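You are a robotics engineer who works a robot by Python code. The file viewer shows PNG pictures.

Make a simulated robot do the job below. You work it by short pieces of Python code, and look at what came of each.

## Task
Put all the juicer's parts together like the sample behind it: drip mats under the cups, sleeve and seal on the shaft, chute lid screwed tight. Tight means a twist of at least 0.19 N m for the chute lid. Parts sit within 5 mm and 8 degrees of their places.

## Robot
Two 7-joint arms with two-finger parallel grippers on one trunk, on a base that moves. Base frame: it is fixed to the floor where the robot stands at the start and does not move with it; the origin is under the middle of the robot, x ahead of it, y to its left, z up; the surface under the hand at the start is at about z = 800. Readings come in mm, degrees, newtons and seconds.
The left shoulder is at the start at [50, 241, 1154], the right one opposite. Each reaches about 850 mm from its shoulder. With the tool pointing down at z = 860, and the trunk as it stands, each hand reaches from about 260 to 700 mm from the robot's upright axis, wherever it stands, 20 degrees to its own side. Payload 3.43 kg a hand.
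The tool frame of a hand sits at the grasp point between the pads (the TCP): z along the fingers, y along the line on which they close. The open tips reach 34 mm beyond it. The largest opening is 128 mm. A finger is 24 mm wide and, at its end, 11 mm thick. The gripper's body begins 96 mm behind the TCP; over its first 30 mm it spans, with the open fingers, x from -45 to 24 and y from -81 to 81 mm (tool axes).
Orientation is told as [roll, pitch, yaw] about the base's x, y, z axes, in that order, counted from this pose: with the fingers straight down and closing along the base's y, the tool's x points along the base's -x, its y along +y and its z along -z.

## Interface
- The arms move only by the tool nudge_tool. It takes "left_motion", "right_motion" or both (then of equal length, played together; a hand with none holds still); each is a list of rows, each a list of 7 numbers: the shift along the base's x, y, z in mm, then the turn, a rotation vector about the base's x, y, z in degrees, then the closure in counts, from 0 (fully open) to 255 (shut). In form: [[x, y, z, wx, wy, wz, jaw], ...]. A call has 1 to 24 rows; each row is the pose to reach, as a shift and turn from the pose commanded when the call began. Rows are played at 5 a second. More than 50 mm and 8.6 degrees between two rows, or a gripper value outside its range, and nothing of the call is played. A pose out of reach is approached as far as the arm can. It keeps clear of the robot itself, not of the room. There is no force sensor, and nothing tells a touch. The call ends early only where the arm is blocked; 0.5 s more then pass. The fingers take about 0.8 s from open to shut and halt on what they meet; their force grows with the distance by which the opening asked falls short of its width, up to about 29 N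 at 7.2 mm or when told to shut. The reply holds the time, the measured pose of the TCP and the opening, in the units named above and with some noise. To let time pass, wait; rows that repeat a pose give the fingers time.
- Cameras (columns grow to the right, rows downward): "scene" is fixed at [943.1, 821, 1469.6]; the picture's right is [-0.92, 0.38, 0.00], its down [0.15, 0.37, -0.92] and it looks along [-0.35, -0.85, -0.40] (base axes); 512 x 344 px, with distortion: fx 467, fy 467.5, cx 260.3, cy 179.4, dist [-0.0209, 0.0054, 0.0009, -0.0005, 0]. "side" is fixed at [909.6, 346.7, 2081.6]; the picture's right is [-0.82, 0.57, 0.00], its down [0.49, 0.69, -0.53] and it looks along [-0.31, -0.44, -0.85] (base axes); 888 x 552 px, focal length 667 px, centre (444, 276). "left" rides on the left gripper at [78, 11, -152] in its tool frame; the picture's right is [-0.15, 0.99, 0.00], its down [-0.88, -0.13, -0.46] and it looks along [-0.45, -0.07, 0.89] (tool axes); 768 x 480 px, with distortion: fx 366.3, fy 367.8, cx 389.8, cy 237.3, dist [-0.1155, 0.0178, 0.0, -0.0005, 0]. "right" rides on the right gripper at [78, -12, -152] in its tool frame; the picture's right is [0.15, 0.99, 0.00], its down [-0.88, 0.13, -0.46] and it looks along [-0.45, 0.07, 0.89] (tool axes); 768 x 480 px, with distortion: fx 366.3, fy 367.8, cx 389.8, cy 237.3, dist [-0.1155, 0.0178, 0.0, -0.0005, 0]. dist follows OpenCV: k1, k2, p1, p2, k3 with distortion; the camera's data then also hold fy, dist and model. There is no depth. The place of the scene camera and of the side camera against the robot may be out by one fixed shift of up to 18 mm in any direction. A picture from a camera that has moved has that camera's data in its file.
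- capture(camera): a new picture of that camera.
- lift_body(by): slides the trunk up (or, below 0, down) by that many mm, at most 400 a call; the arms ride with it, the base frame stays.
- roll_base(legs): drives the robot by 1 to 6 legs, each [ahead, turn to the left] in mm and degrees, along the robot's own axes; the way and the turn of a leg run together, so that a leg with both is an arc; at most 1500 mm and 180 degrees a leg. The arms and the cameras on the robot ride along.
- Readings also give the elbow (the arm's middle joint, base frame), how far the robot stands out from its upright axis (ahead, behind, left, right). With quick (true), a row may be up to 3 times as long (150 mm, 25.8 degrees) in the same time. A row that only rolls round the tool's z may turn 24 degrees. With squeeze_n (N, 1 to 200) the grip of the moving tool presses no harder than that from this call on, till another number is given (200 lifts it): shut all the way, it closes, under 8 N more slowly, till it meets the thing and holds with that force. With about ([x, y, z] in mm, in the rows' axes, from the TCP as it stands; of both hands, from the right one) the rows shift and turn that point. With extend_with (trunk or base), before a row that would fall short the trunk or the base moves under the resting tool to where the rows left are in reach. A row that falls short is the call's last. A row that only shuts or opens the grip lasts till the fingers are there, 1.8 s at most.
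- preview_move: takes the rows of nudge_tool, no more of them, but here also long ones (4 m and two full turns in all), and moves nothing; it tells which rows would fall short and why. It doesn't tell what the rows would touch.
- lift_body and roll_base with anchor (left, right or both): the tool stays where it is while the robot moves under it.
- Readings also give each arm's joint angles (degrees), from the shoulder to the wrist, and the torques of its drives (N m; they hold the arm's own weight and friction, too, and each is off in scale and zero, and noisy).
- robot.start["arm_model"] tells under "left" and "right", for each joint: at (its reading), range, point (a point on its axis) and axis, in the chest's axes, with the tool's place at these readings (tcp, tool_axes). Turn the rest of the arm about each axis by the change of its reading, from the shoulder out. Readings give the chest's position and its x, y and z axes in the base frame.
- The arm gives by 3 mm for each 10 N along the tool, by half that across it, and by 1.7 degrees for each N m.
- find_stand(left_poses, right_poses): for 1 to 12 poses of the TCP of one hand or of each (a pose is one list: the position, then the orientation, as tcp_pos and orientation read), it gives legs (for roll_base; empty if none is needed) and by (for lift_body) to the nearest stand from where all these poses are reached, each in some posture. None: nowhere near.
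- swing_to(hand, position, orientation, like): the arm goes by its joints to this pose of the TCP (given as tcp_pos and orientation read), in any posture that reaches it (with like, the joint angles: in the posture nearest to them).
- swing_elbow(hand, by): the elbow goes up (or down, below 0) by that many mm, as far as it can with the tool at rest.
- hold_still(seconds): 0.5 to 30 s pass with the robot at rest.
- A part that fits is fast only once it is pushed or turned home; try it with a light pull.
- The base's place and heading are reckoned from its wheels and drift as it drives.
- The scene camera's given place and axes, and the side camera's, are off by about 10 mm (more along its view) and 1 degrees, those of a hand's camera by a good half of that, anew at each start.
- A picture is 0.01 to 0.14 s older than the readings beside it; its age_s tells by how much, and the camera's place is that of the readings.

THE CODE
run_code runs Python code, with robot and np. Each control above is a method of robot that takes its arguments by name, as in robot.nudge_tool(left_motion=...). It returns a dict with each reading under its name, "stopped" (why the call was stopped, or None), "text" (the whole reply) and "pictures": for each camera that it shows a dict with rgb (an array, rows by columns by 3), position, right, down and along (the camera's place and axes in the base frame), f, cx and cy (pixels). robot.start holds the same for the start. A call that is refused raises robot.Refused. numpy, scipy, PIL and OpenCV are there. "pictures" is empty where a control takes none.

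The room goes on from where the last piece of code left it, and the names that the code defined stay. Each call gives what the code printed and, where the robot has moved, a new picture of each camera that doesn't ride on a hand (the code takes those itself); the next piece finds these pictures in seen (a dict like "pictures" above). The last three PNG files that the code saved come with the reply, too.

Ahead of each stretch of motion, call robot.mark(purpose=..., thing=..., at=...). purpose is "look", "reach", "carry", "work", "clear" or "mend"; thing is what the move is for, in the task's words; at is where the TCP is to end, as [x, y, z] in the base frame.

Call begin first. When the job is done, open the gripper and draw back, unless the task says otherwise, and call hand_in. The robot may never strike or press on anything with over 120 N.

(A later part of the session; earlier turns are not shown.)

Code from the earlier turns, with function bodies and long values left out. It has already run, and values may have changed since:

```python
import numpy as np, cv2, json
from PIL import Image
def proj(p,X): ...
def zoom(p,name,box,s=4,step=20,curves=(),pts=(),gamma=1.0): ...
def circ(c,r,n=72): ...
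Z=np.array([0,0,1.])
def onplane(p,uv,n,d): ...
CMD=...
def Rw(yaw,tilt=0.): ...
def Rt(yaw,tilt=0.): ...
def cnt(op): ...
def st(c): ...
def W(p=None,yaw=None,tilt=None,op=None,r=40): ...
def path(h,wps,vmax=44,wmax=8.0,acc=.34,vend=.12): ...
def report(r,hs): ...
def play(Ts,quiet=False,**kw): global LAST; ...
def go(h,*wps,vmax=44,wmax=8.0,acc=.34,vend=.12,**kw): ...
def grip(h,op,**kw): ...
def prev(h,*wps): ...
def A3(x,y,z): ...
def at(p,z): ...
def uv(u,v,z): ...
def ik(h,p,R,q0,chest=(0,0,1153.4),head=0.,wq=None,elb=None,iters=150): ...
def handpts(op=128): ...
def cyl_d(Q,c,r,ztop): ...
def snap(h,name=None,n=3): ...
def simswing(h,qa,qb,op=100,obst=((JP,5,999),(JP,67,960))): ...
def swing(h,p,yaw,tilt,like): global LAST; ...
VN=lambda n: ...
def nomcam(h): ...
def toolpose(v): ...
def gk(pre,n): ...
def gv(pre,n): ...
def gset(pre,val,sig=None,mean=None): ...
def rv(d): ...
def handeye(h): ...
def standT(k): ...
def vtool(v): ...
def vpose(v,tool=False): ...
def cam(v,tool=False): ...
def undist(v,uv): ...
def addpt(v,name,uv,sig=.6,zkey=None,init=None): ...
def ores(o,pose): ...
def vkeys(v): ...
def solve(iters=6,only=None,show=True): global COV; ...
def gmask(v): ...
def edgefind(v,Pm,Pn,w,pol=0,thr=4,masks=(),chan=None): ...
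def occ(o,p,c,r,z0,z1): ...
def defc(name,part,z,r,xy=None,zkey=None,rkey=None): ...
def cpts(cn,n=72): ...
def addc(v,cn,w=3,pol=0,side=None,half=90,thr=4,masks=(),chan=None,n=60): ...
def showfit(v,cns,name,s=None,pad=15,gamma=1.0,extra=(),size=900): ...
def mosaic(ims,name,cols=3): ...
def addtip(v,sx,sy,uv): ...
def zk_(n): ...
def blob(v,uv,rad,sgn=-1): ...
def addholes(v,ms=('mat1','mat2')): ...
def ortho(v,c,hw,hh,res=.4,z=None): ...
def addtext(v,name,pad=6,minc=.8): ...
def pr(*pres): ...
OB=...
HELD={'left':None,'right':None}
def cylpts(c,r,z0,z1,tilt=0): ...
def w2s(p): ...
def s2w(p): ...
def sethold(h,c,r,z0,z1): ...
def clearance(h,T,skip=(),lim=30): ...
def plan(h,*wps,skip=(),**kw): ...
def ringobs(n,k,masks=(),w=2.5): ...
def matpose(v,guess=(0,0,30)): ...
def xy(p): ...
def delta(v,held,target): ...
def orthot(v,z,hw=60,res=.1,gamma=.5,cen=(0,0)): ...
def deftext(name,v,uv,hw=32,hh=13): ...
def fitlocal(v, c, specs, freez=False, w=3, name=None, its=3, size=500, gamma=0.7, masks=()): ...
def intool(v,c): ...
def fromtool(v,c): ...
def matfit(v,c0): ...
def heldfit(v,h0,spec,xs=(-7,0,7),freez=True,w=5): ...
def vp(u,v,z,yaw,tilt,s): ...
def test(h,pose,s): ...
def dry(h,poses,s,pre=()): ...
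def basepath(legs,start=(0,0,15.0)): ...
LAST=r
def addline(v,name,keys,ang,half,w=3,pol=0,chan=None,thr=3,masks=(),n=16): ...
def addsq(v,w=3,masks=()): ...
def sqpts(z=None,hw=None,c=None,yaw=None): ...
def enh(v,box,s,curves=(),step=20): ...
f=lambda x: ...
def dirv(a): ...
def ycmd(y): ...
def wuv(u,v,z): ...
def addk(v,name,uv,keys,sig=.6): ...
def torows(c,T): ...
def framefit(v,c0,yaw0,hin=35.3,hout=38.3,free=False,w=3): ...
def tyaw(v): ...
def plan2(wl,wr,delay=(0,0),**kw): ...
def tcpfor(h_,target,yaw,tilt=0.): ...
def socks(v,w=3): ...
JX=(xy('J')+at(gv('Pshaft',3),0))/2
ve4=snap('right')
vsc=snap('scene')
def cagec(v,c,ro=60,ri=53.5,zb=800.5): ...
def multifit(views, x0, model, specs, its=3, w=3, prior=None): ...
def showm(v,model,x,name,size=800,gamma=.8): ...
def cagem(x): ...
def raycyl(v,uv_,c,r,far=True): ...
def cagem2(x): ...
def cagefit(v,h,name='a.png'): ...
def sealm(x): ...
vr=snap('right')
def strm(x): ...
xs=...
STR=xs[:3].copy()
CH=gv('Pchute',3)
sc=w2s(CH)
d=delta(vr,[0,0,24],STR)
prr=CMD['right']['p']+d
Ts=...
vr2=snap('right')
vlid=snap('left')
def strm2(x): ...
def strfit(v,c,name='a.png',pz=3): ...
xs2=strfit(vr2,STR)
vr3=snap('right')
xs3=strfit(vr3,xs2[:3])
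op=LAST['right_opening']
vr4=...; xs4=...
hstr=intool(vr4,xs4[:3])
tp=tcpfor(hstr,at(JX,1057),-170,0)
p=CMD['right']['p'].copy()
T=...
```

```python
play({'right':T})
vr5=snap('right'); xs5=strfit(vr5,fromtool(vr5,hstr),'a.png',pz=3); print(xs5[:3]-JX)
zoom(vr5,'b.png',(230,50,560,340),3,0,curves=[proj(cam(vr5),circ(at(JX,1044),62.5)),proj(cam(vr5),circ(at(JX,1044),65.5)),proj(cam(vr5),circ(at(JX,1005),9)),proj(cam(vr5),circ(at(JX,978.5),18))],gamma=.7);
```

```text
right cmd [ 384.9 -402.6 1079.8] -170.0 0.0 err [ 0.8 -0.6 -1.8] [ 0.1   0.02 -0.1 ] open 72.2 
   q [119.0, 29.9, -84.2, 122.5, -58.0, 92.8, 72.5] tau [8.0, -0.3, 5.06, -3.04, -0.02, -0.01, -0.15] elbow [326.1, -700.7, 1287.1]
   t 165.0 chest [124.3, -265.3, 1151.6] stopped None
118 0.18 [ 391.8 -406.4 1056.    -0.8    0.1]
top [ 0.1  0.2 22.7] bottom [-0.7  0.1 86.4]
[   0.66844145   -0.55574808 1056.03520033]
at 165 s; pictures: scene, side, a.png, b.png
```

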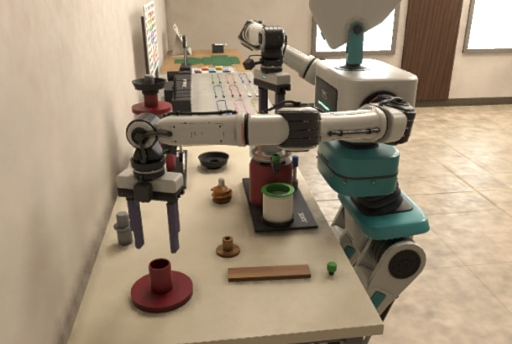

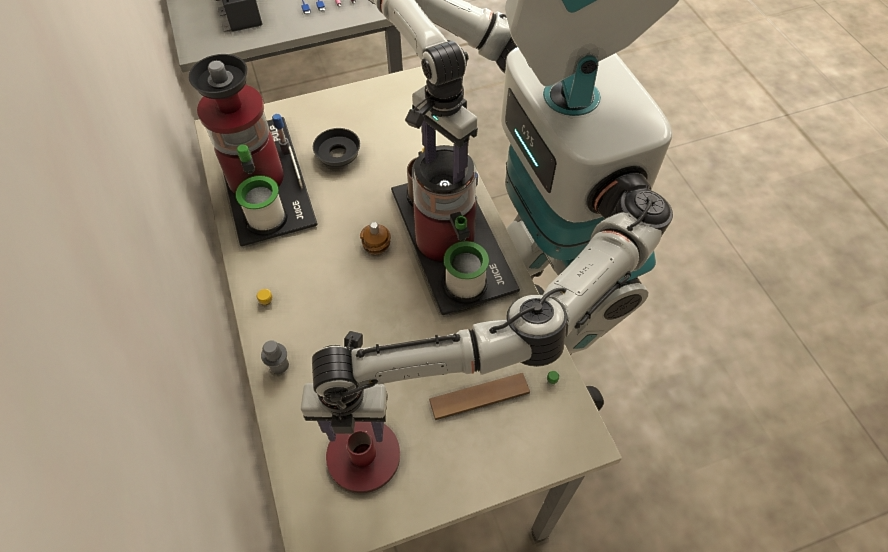

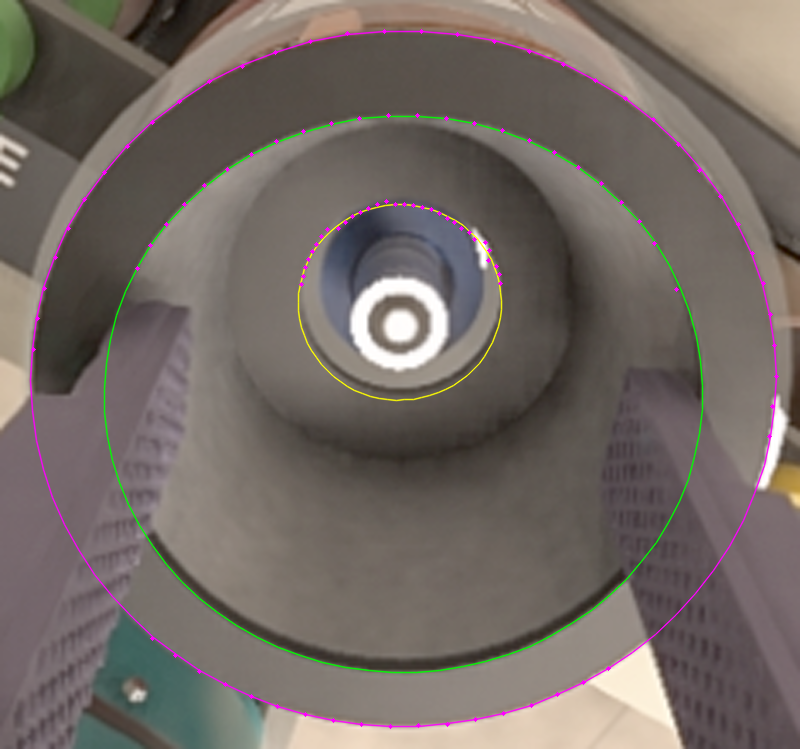

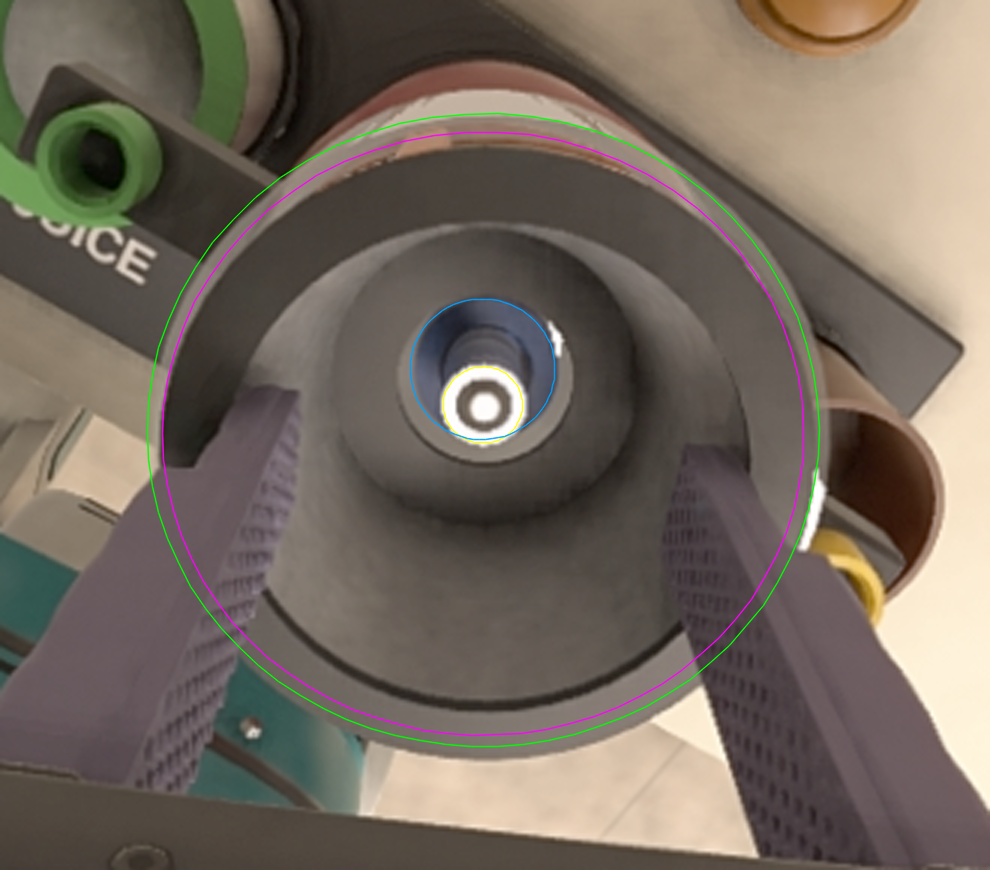

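```python
p=CMD['right']['p'].copy(); q=p+[-0.9,0.2,0]
play({'right':np.array([np.r_[q+[0,0,-z],-170,0,82] for z in (3,7,11,15,17.5)])})
vr6=snap('right'); xs6=strfit(vr6,fromtool(vr6,hstr),'a.png',pz=3); print(xs6[:3]-JX)
```

```text
right cmd [ 384.  -402.4 1062.3] -170.0 0.0 err [-0.3  0.2 -0.5] [ 0.1   0.02 -0.1 ] open 72.2 
   q [117.4, 30.0, -85.5, 124.4, -60.2, 91.0, 73.4] tau [8.2, -0.57, 5.16, -2.69, 0.01, 0.03, -0.08] elbow [331.1, -699.0, 1281.0]
   t 168.4 chest [124.3, -265.4, 1151.6] stopped None
112 0.14 [ 390.  -405.5 1038.8    0.3    0.1]
top [ 0.   0.2 22.8] bottom [ 0.3  0.3 86.5]
[  -1.08326937    0.36711122 1038.84397225]
at 169 s; pictures: scene, side, a.png
```

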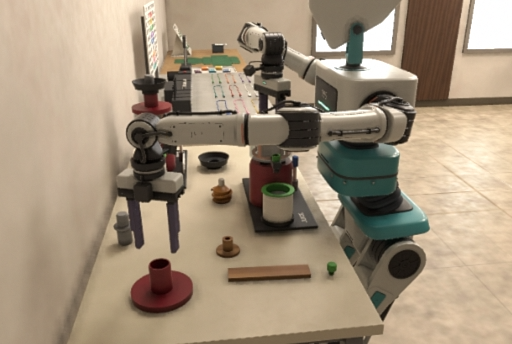

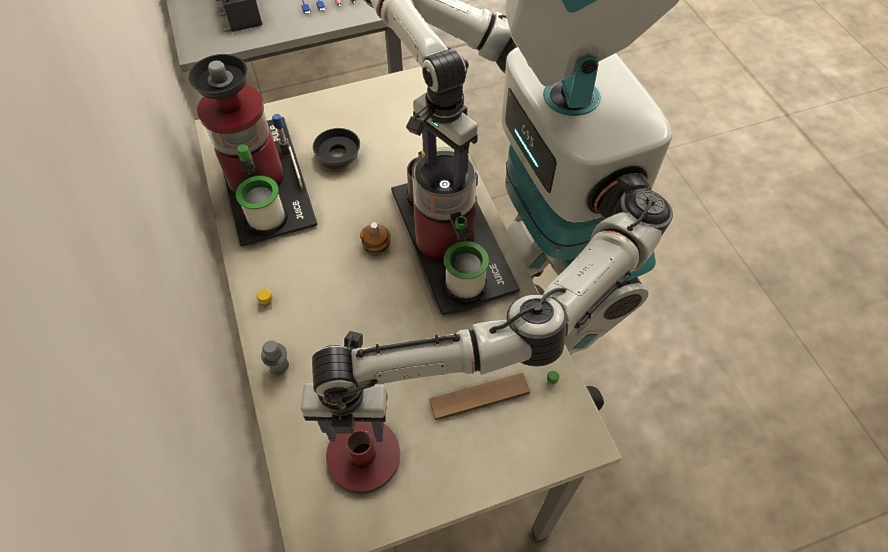

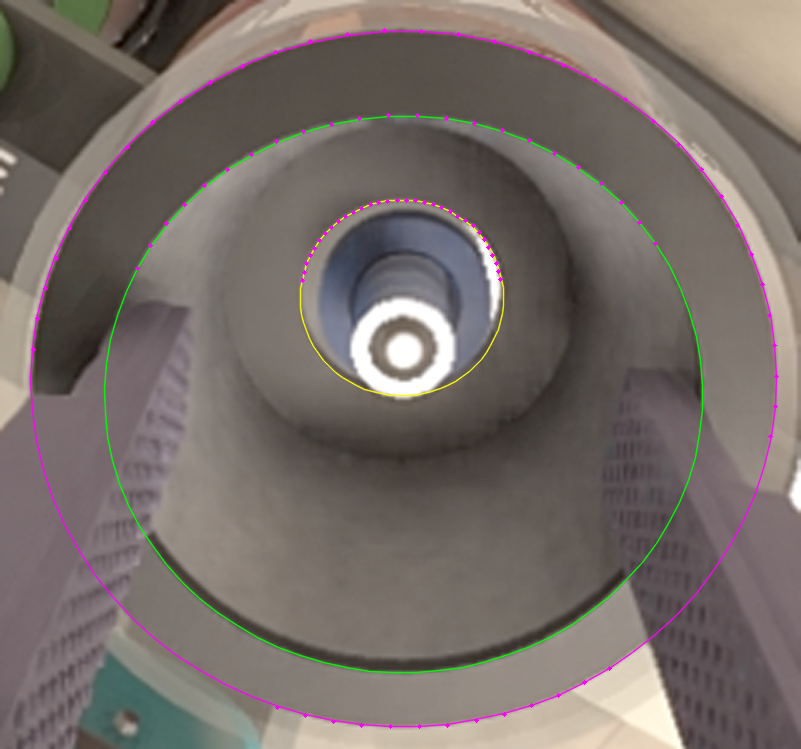

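```python
p=CMD['right']['p'].copy()
r=play({'right':np.array([np.r_[p+[0.8,-0.5,-2.5],-170,0,82]])})
ez=r['right_tcp_pos'][2]-CMD['right']['p'][2]
if ez>0.5:
    robot.mark(purpose='clear',thing='strainer',at=list(np.round(CMD['right']['p'],1)))
    grip('right',50); HELD['right']=None
vr7=snap('right'); xs7=strfit(vr7,fromtool(vr7,hstr),'a.png',pz=10); print(xs7[:3]-JX)
AU=gv('Pauger',3); print(AU)
zoom(ve4,'b.png',(465,0,565,85),9,0,gamma=.7);
zoom(vsc,'c.png',(205,172,240,208),22,0,gamma=.7);
```

```text
right cmd [ 384.8 -402.9 1059.8] -170.0 0.0 err [-1.1  0.7  1.9] [ 0.12 -0.08 -0.1 ] open 72.2 
   q [117.4, 30.0, -85.5, 124.4, -60.3, 91.0, 73.4] tau [7.07, -1.23, 3.34, -2.86, -0.42, 0.06, -0.19] elbow [331.1, -699.0, 1281.0]
   t 170.9 chest [123.9, -265.3, 1151.7] stopped None
right cmd [ 384.8 -402.9 1059.8] -170.0 0.0 err [-0.3  0.2 -1.3] [ 0.12 -0.08 -0.1 ] open 50.4 
   q [117.2, 29.9, -85.7, 124.6, -60.6, 90.8, 73.5] tau [8.05, -0.37, 5.22, -2.83, 0.07, 0.06, -0.1] elbow [332.0, -701.5, 1278.5]
   t 171.9 chest [124.3, -265.4, 1151.5] stopped None
122 0.16 [ 390.9 -406.1 1038.6    0.4    0.2]
top [-0.2  0.1 20.7] bottom [ 0.1  0.1 84.4]
[  -0.18980751   -0.22794605 1038.56934685]
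[ 527.75892758 -488.04682469  875.13986874]
at 172 s; pictures: scene, side, a.png, b.png, c.png
```

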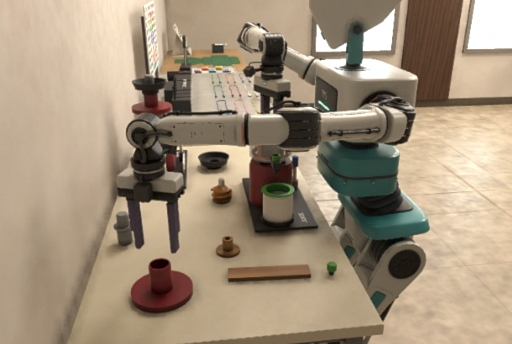

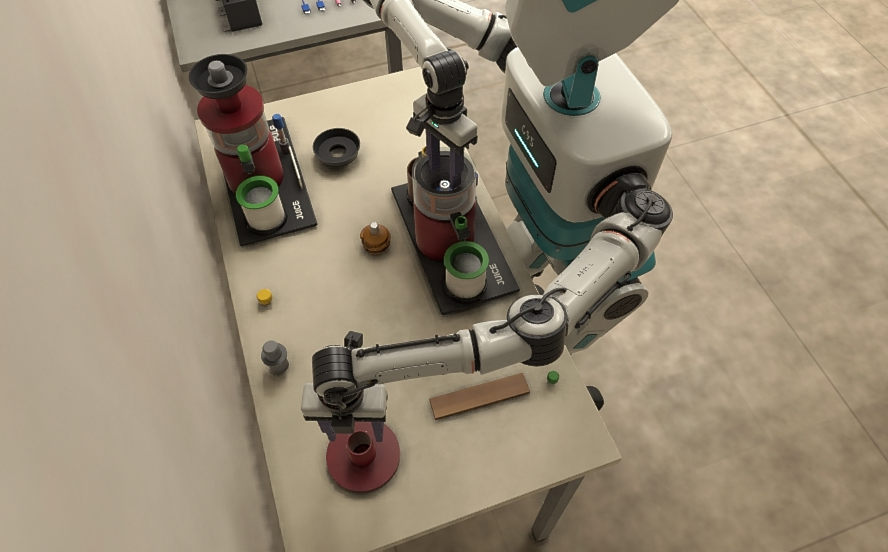

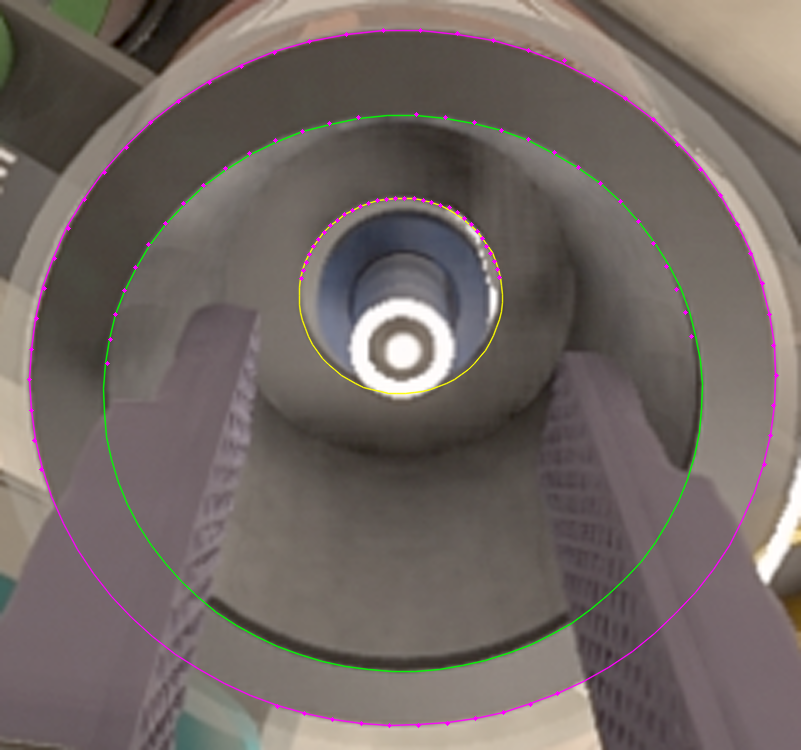

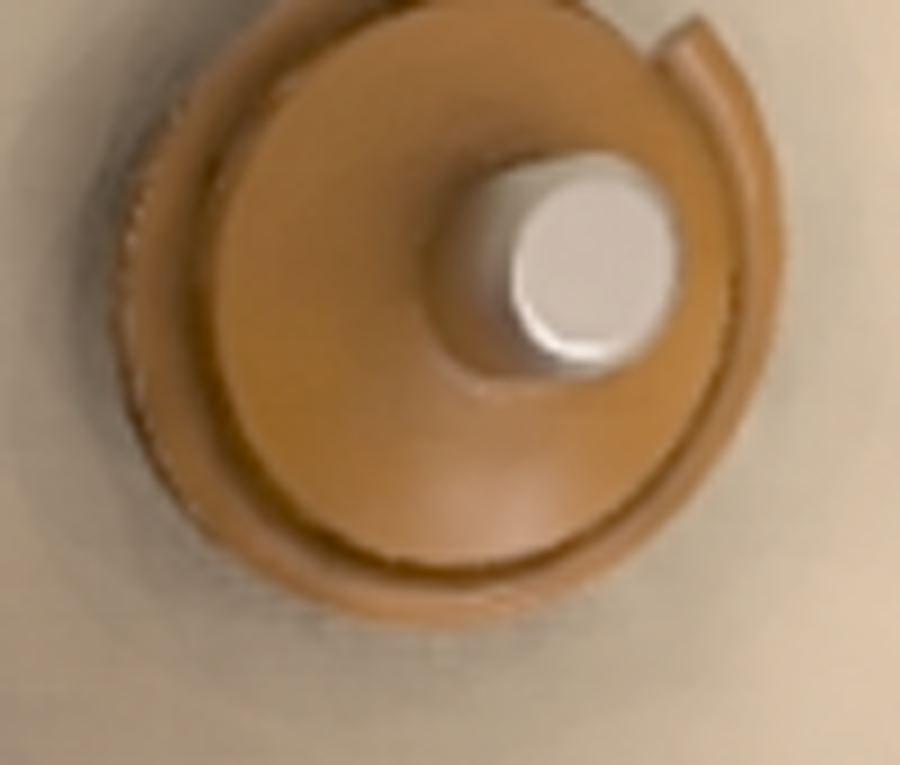

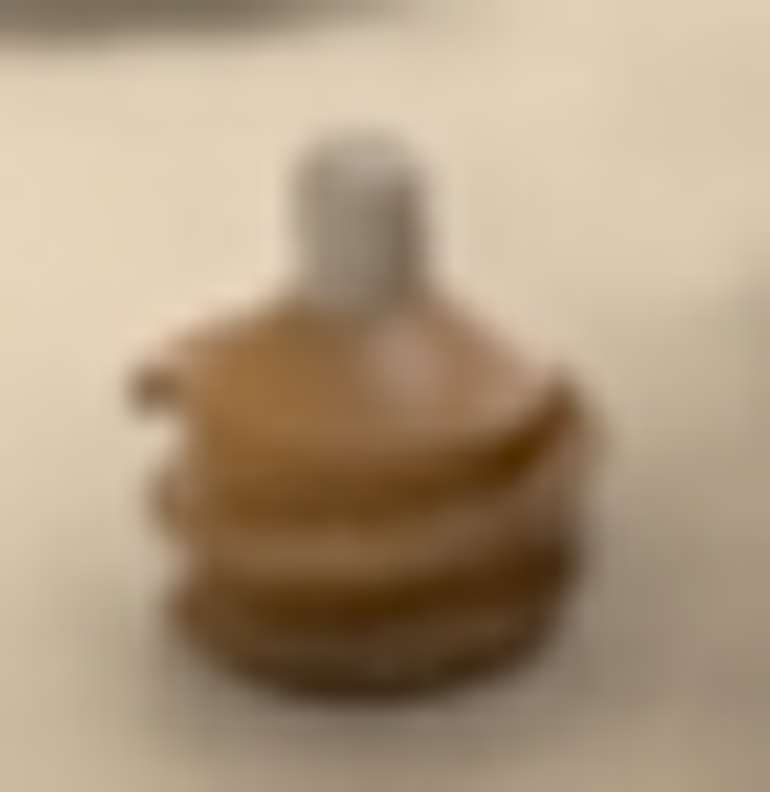

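```python
RC=(1,-.6,-.4)
vlid=snap('left'); vside=snap('side'); vsc=snap('scene')
def lidm(x):
    c=np.array(x[:3]); return dict(ct=(c,x[3]),ci=(c,x[4]),dt=(at(c,x[5]),x[6]),db=(at(c,800.5),x[6]),cb=(at(c,x[5]),x[3]))
xl=multifit(None,[810.5,-75.4,879.7,24,21,816,70],lidm,[(vlid,'dt',-1,'far',110,RC),(vlid,'db',-1,'near',60,RC),(vlid,'ci',1,'near',70,None),(vlid,'ct',-1,'far',100,None),
   (vsc,'dt',-1,'far',90,RC),(vsc,'db',1,'near',70,None),(vsc,'ct',-1,'far',80,RC),(vside,'db',1,'near',70,None),(vside,'dt',-1,'far',100,RC)],prior=[10,10,3,1,1,5,2],w=3)
showm(vlid,lidm,xl,'a.png',gamma=.6); showm(vsc,lidm,xl,'b.png',gamma=.6);
```

```text
263 0.18 [810.9 -73.9 874.9  25.6  19.7 814.   70.2]
at 172 s; pictures: a.png, b.png
```

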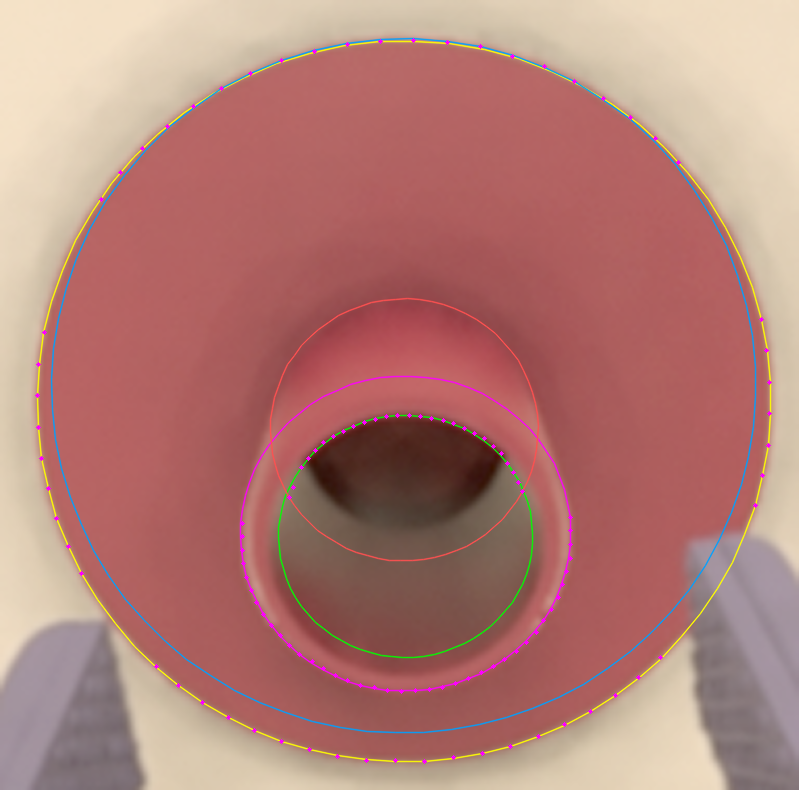

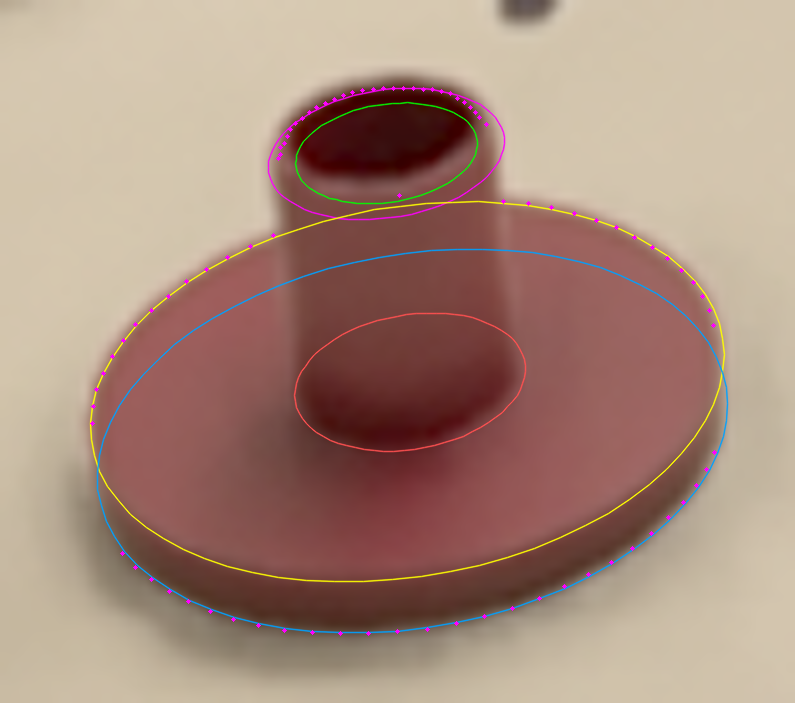

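```python
LID=np.array([xl[0],xl[1],815.0]); OB['auger']=(at(AU,0),34,852); OB['augerpin']=(at(AU,0),10,876)
d=delta(vlid,[0,0,866-815.],LID); pl=CMD['left']['p']+d; print(d,pl)
sa=w2s(AU); p=CMD['right']['p'].copy()
Ts=plan2([W(pl,55,0,72)],[W(p+[0,0,42],r=25),W([sa[0]-10,sa[1]+5,1095],-203,0,42,r=70),W([sa[0],sa[1],990],-207,0,42,r=40),W([sa[0],sa[1],925],-207,0,42)],delay=(5,0))
print(np.round(Ts['right']).tolist())
print(clearance('right',np.array([[sa[0],sa[1],889,-207,0,42]]),('auger','augerpin')), clearance('right',Ts['right'][3:],()))
```

```text
[  0.07507118   0.3490326  -88.82358428] [799.46708894 -65.83061604 866.17641572]
11 rows: every row is in reach | near: {'left': {'chute': (12, 9.0), 'lid': (14, 10.0)}, 'right': {'shaft': (28, 0.0), 'bowl': (0, 0.0), 'augerpin': (21, 11.0)}}
[[385.0, -403.0, 1074.0, -170.0, 0.0, 50.0], [394.0, -408.0, 1099.0, -172.0, 0.0, 49.0], [424.0, -426.0, 1100.0, -180.0, 0.0, 48.0], [454.0, -443.0, 1098.0, -188.0, 0.0, 46.0], [484.0, -461.0, 1092.0, -196.0, 0.0, 44.0], [511.0, -477.0, 1068.0, -203.0, 0.0, 42.0], [519.0, -481.0, 1026.0, -206.0, 0.0, 42.0], [522.0, -483.0, 984.0, -207.0, 0.0, 42.0], [523.0, -483.0, 950.0, -207.0, 0.0, 42.0], [523.0, -483.0, 930.0, -207.0, 0.0, 42.0], [523.0, -483.0, 925.0, -207.0, 0.0, 42.0]]
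{'shaft': (14, 0.2), 'bowl': (0, 0.0), 'square': (14, 0.5), 'motor': (0, 0.5)} {'shaft': (28, 0.0), 'bowl': (0, 0.0), 'augerpin': (21, 8.0)}
at 172 s; pictures: scene, side
```

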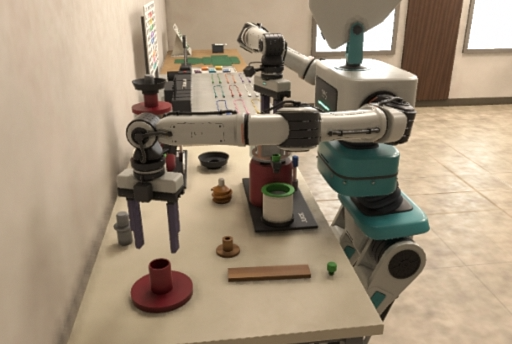

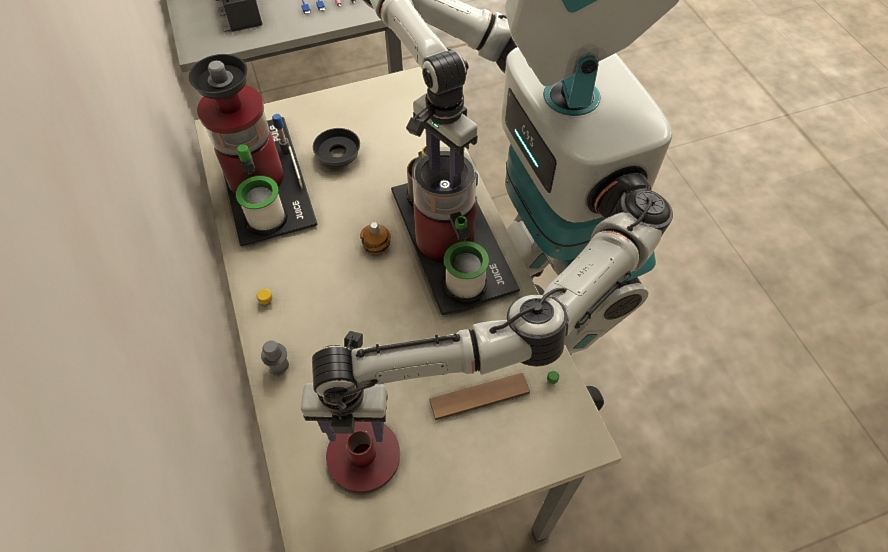

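```python
def clr(h,T,skip=()):
    sv=CMD[h]; q=T[0]; CMD[h]=dict(p=q[:3].copy(),yaw=q[3],tilt=q[4],op=q[5])
    try: return clearance(h,T,skip)
    finally: CMD[h]=sv
print(clr('right',np.array([[sa[0],sa[1],889,-207,0,42]]),('auger','augerpin')), clr('right',Ts['right'][1:],()))
```

```text
{} {'bowl': (19, 3.2), 'augerpin': (21, 10.0)}
at 172 s; pictures: none, as the robot has not moved
```

```python
robot.mark(purpose='reach',thing='auger (right hand) and chute lid (left hand)',at=[round(sa[0],1),round(sa[1],1),889])
play(Ts)
va=snap('right'); vlid2=snap('left')
zoom(va,'a.png',(310,110,470,270),6,0,curves=[proj(cam(va),circ(AU,9.5)),proj(cam(va),circ(at(AU,840),29))],gamma=.7)
xl2=multifit(None,[*LID[:2],879.5,24.3,21.5,815,70.2],lidm,[(vlid2,'dt',-1,'far',140,RC),(vlid2,'dt',-1,'near',60,RC),(vlid2,'ci',1,'near',70,None),(vlid2,'ci',0,'far',50,None),(vlid2,'ct',0,'far',50,None)],prior=[10,10,1,1,1,2,.3],w=3)
showm(vlid2,lidm,xl2,'b.png',gamma=.6); print(intool(vlid2,xl2[:3]))
```

```text
left cmd [799.5 -65.8 866.2] 55.0 0.0 err [ 1.3  0.8 -1. ] [-0.11  0.2   0.2 ] open 71.5 
   q [92.1, 31.0, -108.7, 44.9, 104.1, -79.1, 79.8] tau [17.79, -0.36, 3.75, -0.53, 0.13, 0.01, -0.04] elbow [523.6, 40.3, 1156.0]
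right cmd [ 522.7 -482.9  925. ] -207.0 0.0 err [ 0.2  0.5 -0.4] [ 0.27 -0.14 -0.2 ] open 42.0 
   q [103.6, 33.6, -105.0, 105.1, -80.8, 79.9, 83.9] tau [10.94, -0.62, 5.74, -0.92, -0.02, 0.0, -0.15] elbow [344.4, -722.2, 1207.6]
   t 174.5 chest [124.2, -265.3, 1151.0] stopped None
135 0.09 [810.4 -73.6 879.5  23.3  20.8 814.1  70.2]
[ -0.21280826   1.12246073 -13.95984842]
at 175 s; pictures: scene, side, a.png, b.png
```

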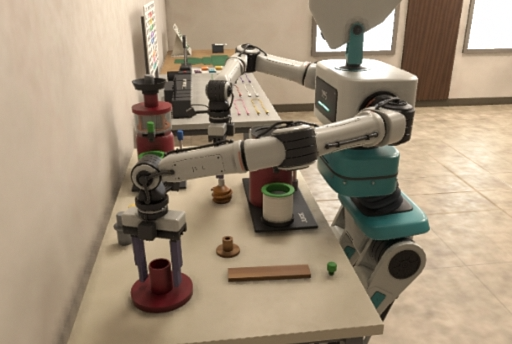

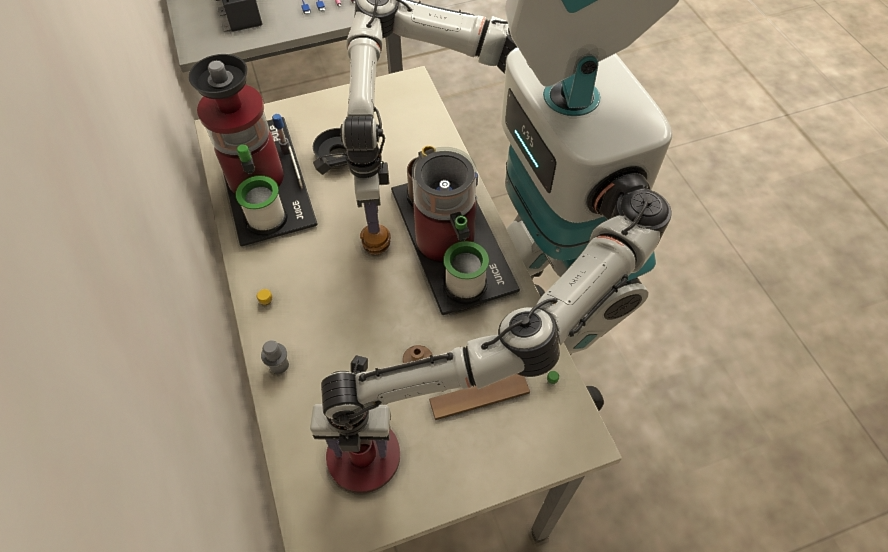

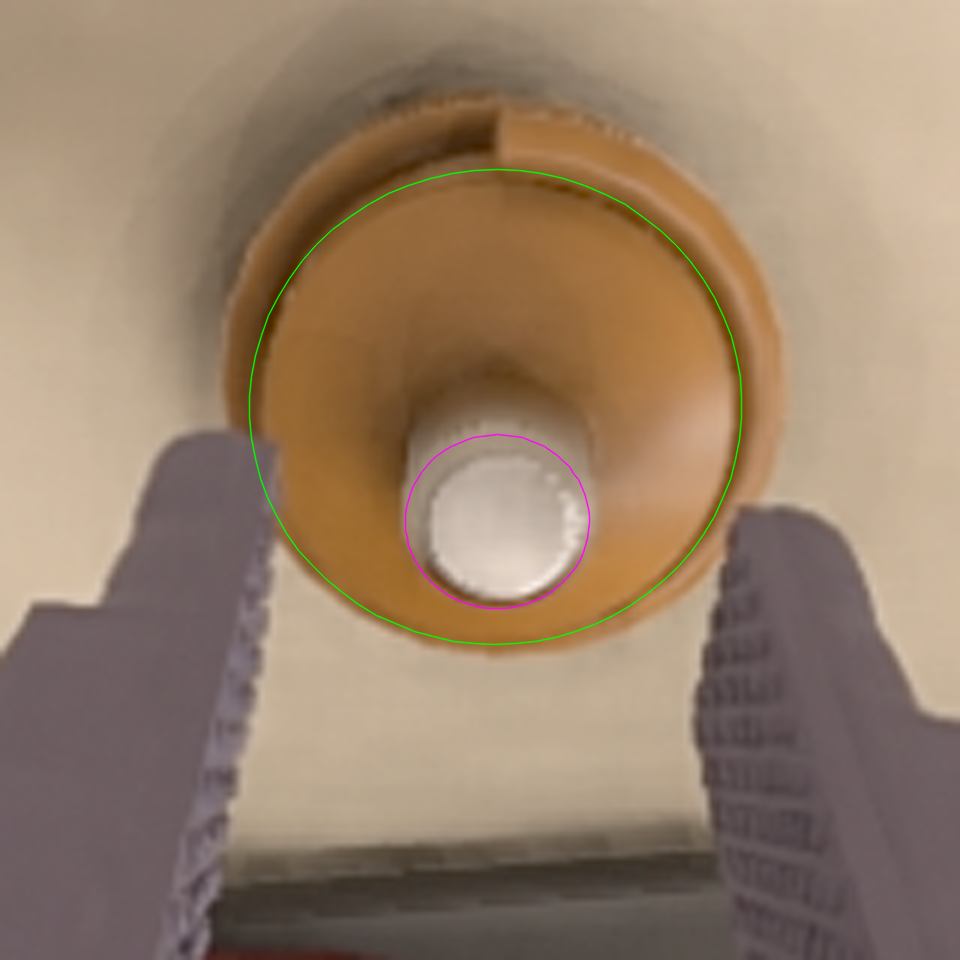

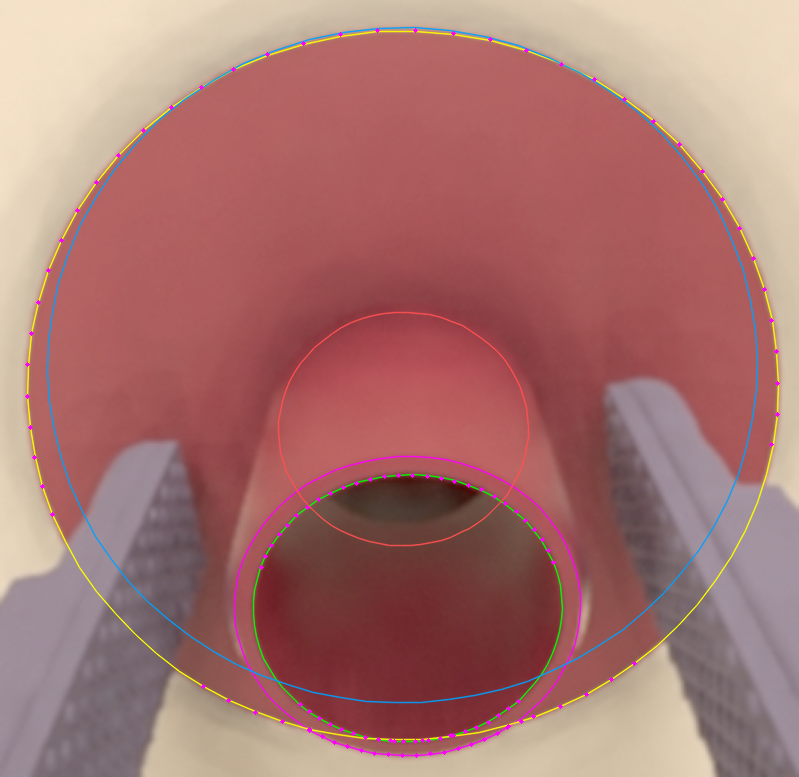

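```python
def augm(x):
    c=np.array(x[:3]); return dict(t=(c,x[3]),p=(c-2*Z,x[4]),s=(c-x[5]*Z,x[6]))
xa=multifit(None,[AU[0]-.3,AU[1]-.6,875,8,10,35,28.3],augm,[(va,'t',-1,None,80,None),(ve4,'t',-1,None,80,None),(va,'s',-1,None,80,None),(ve4,'s',-1,'far',150,None)],prior=[5,5,5,2,.1,10,3],w=2.5)
showm(va,augm,xa,'a.png'); showm(ve4,augm,xa,'b.png')
AU=xa[:3].copy(); d=delta(va,[0,0,14],AU); print(d)
```

```text
247 0.24 [ 527.2 -488.5  875.7    7.9   10.    36.5   27.6]
[ -0.79819576  -0.9182891  -34.96148643]
at 175 s; pictures: a.png, b.png
```

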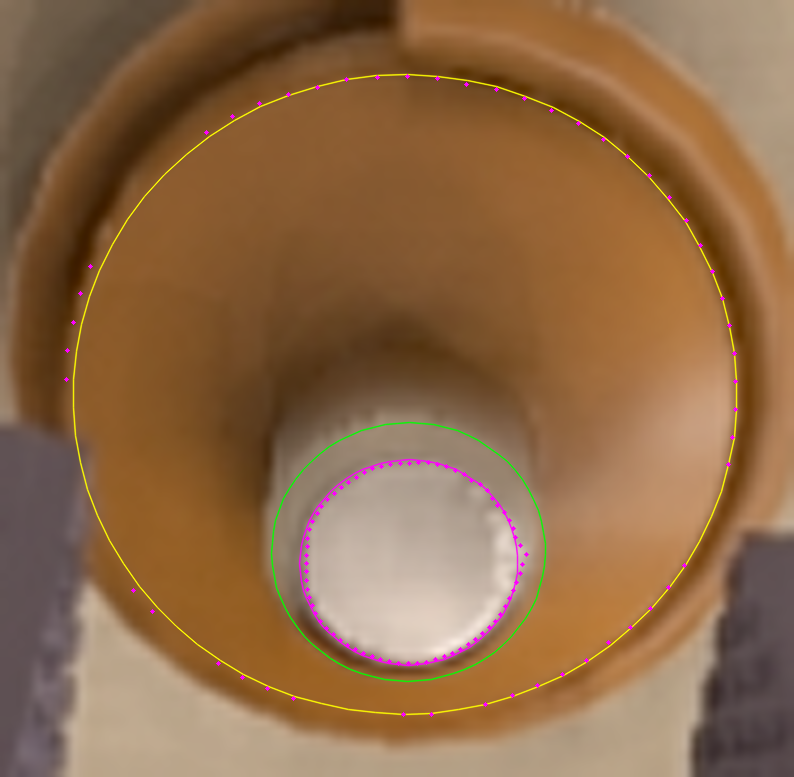

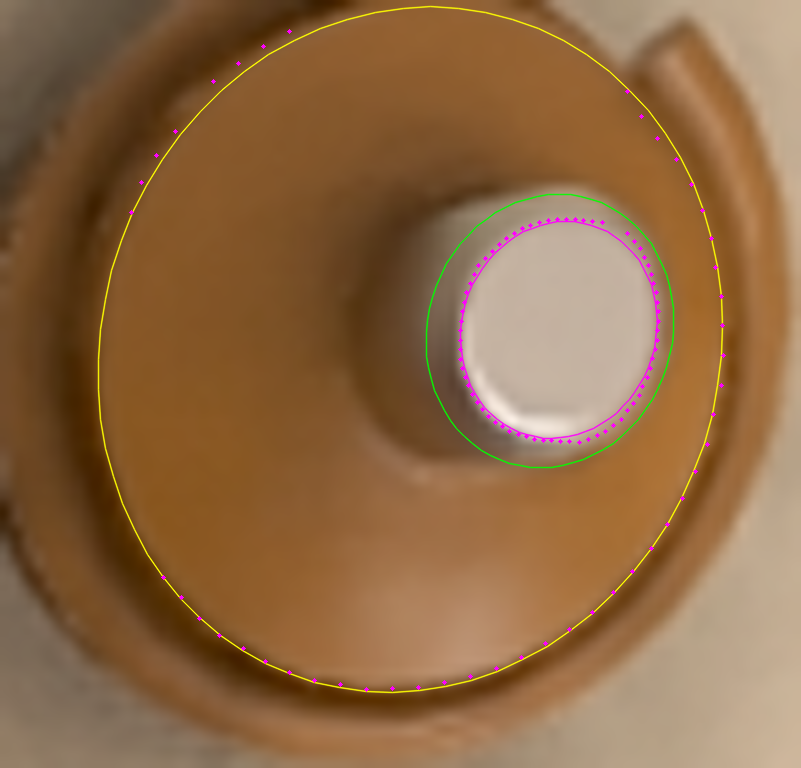

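```python
p=CMD['right']['p']+d+[0,0.2,0.3]
go('right',W(p,-207,0,34))
qa=st(CMD['right']); qa[5]=12; ql=st(CMD['left']); ql[5]=39
play({'right':qa[None],'left':ql[None]})
va2=snap('right'); vlid3=snap('left')
def augm2(x):
    c=np.array(x[:3]); return dict(t=(c,7.9),s=(c+[x[3],x[4],-36.5],27.6))
def augfit(v,c,name='a.png',pz=1):
    x=multifit(None,[*c,0,0],augm2,[(v,'t',-1,None,80,None),(v,'s',-1,None,80,None)],prior=[10,10,pz,10,10],w=3,its=4)
    print('top',np.round(intool(v,x[:3]),1),'shoulder',np.round(intool(v,x[:3]+[x[3],x[4],-36.5]),1)); showm(v,augm2,x,name,gamma=.8); return x
xa2=augfit(va2,AU)
def lidm2(x):
    c=np.array(x[:3]); b=c+[x[3],x[4],-65.4]; return dict(ci=(c,20.8),dt=(b,70.2))
def lidfit(v,c,name='b.png',pz=1):
    x=multifit(None,[*c,0,0],lidm2,[(v,'dt',-1,'far',140,RC),(v,'dt',-1,'near',60,RC),(v,'ci',1,'near',70,None),(v,'ci',0,'far',50,None)],prior=[10,10,pz,10,10],w=3,its=4)
    print('top',np.round(intool(v,x[:3]),1),'disc',np.round(intool(v,x[:3]+[x[3],x[4],-65.4]),1)); showm(v,lidm2,x,name,gamma=.6); return x
xl3=lidfit(vlid3,xl2[:3])
```

```text
right cmd [ 521.9 -483.6  890.3] -207.0 0.0 err [ 1.4 -0.4  0.2] [ 0.18 -0.09 -0.4 ] open 37.1 
   q [100.0, 33.4, -107.0, 104.9, -84.7, 76.7, 84.5] tau [11.14, -1.38, 6.16, -0.64, 0.03, -0.02, -0.13] elbow [349.5, -719.5, 1191.2]
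   t 175.9 chest [124.2, -265.3, 1151.0] stopped None
right cmd [ 521.9 -483.6  890.3] -207.0 0.0 err [ 1.3  0.5 -0.3] [ 0.27 -0.14 -0.2 ] open 18.9 
   q [100.1, 33.5, -106.9, 105.0, -84.6, 76.6, 84.4] tau [11.59, -1.28, 5.99, -0.6, 0.1, 0.13, -0.14] elbow [348.7, -720.2, 1191.9]
left cmd [799.5 -65.8 866.2] 55.0 0.0 err [ 1.3  1.  -0.8] [-0.05  0.28  0.2 ] open 49.6 
   q [92.1, 31.0, -108.7, 44.8, 104.2, -79.2, 79.8] tau [17.09, -1.03, 3.87, -1.11, 0.14, -0.11, -0.06] elbow [526.7, 38.3, 1153.8]
   t 177.2 chest [124.2, -265.3, 1151.0] stopped None
79 0.22 [ 527.3 -488.7  875.6   -0.2    0. ]
top [-0.5  0.4 14.6] shoulder [-0.7  0.6 51.1]
109 0.06 [811.3 -74.2 879.4  -0.   -0.1]
top [ -0.1  -0.  -13.7] disc [-0.2 -0.2 51.7]
at 177 s; pictures: scene, side, a.png, b.png
```

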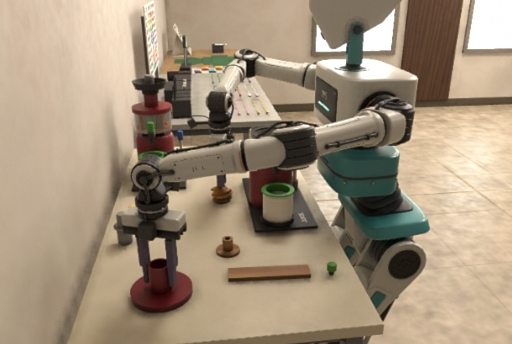

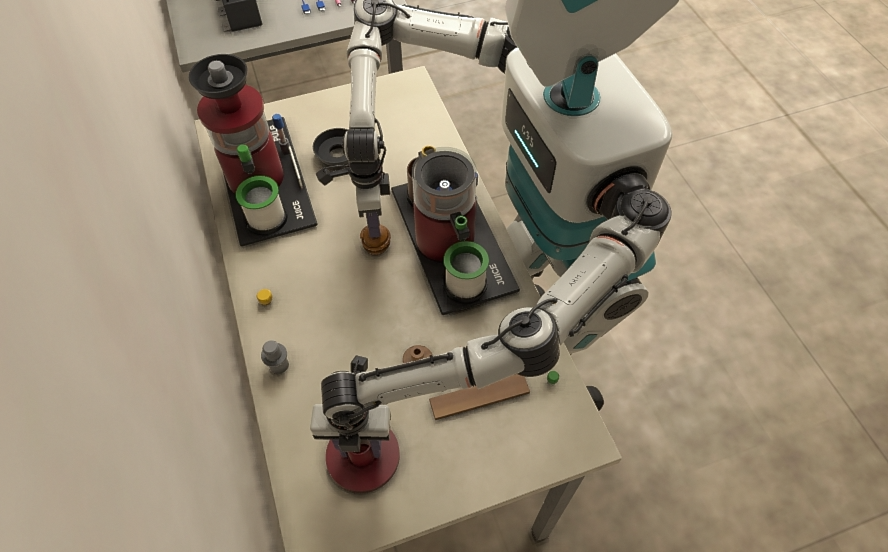

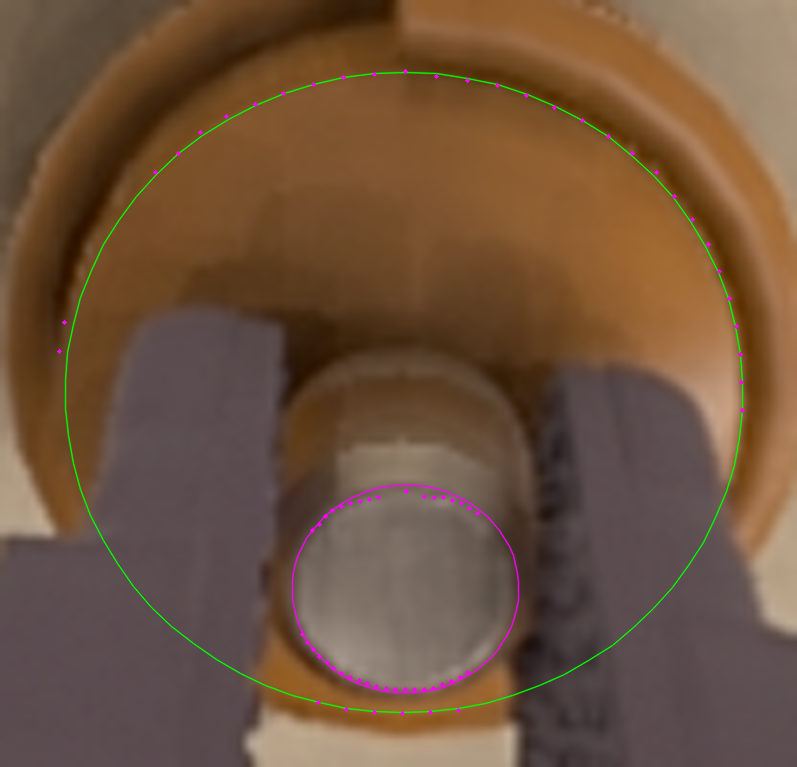

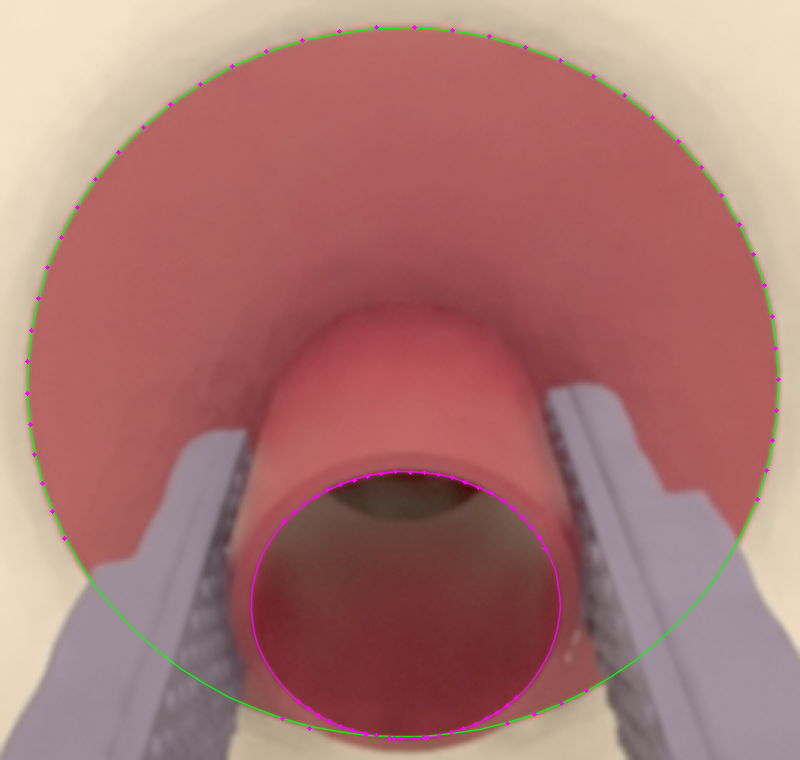

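```python
haug=intool(va2,xa2[:3]); hlid=intool(vlid3,xl3[:3])
OB.pop('auger',None); OB.pop('augerpin',None); sethold('right',xa2[:3],34,800.5,852)
tp=tcpfor(haug+[-.2,.2,75.2],at(JX,1013),-170,0); print(tp)
p=CMD['right']['p'].copy()
T=plan('right',W(p+[0,0,150],-207,0,r=60),W([p[0]-12,p[1]+7,1160],-198,0,r=50),W([tp[0],tp[1],1162],-170,0,r=14),W(tp,-170,0),vmax=40,skip=('shaft',))
print(np.round(T[:,:4]).tolist()); print(clr('right',T[:-4],()))
```

```text
[ 385.43908599 -402.06066513 1102.79003387]
14 rows: every row is in reach | near: {'bowl': (0, 11.8)}
[[522.0, -484.0, 904.0, -207.0], [522.0, -484.0, 931.0, -207.0], [522.0, -484.0, 971.0, -207.0], [522.0, -483.0, 1010.0, -207.0], [520.0, -482.0, 1050.0, -205.0], [517.0, -481.0, 1090.0, -203.0], [511.0, -477.0, 1129.0, -200.0], [488.0, -464.0, 1156.0, -193.0], [454.0, -443.0, 1161.0, -186.0], [420.0, -423.0, 1161.0, -178.0], [388.0, -403.0, 1157.0, -170.0], [385.0, -402.0, 1126.0, -170.0], [385.0, -402.0, 1108.0, -170.0], [385.0, -402.0, 1103.0, -170.0]]
{'bowl': (25, 8.5)}
at 177 s; pictures: scene, side
```

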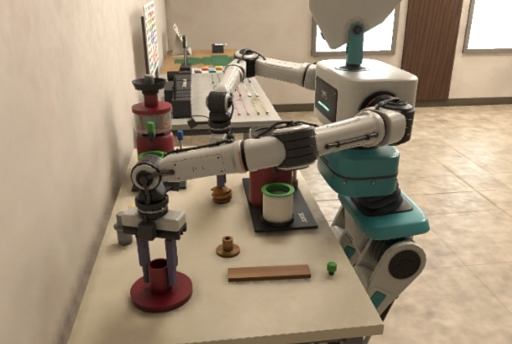

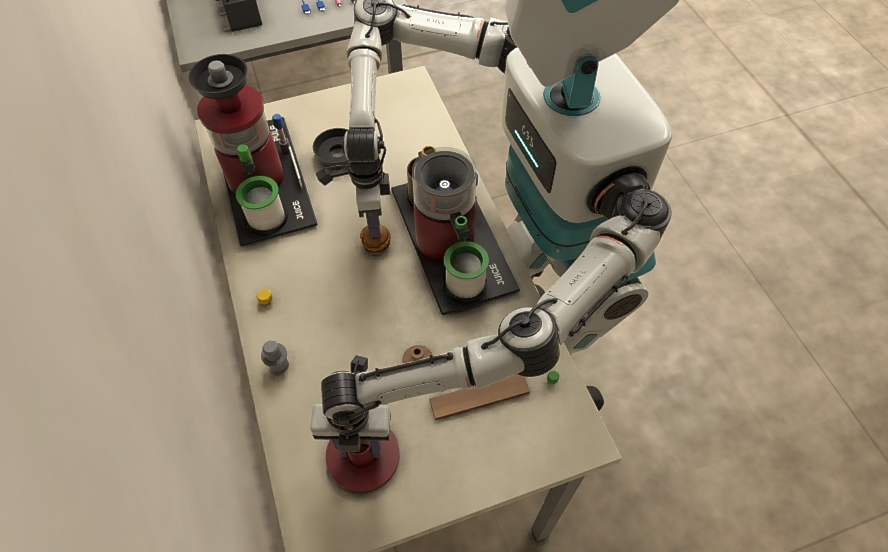

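```python
robot.mark(purpose='carry',thing='auger onto the shaft',at=[round(tp[0],1),round(tp[1],1),1068])
play({'right':T})
va3=snap('right'); xa3=augfit(va3,fromtool(va3,haug))
def flm(x):
    c=np.array(x[:3]); return dict(o=(c,60.7),i=(c,48.7))
xf=multifit(None,[390.9,-406.1,1038.6],flm,[(va3,'i',-1,'near',100,None),(va3,'o',0,'near',100,None),(va3,'i',0,'far',50,None)],prior=[10,10,.5])
showm(va3,flm,xf,'b.png',gamma=.7)
print(xa3[:2]+2*xa3[3:5]-JX[:2], xf[:2]-[390.9,-406.1])
```

```text
right cmd [ 385.4 -402.1 1102.8] -170.0 0.0 err [ 0.4  0.3 -1.6] [0.  0.  0.1] open 18.9 
   q [121.7, 29.5, -83.2, 119.8, -54.8, 94.7, 71.0] tau [8.3, -0.22, 5.28, -3.92, 0.07, 0.04, -0.16] elbow [321.5, -697.9, 1303.1]
   t 180.3 chest [124.0, -266.1, 1153.5] stopped None
78 0.1 [ 388.7 -406.3 1081.6    1.5    0.3]
top [-3.2  0.5 20. ] shoulder [-1.7  0.4 56.5]
77 0.15 [ 391.5 -405.6 1037.8]
[0.56892342 0.19297192] [0.57232676 0.45254737]
at 180 s; pictures: scene, side, a.png, b.png
```

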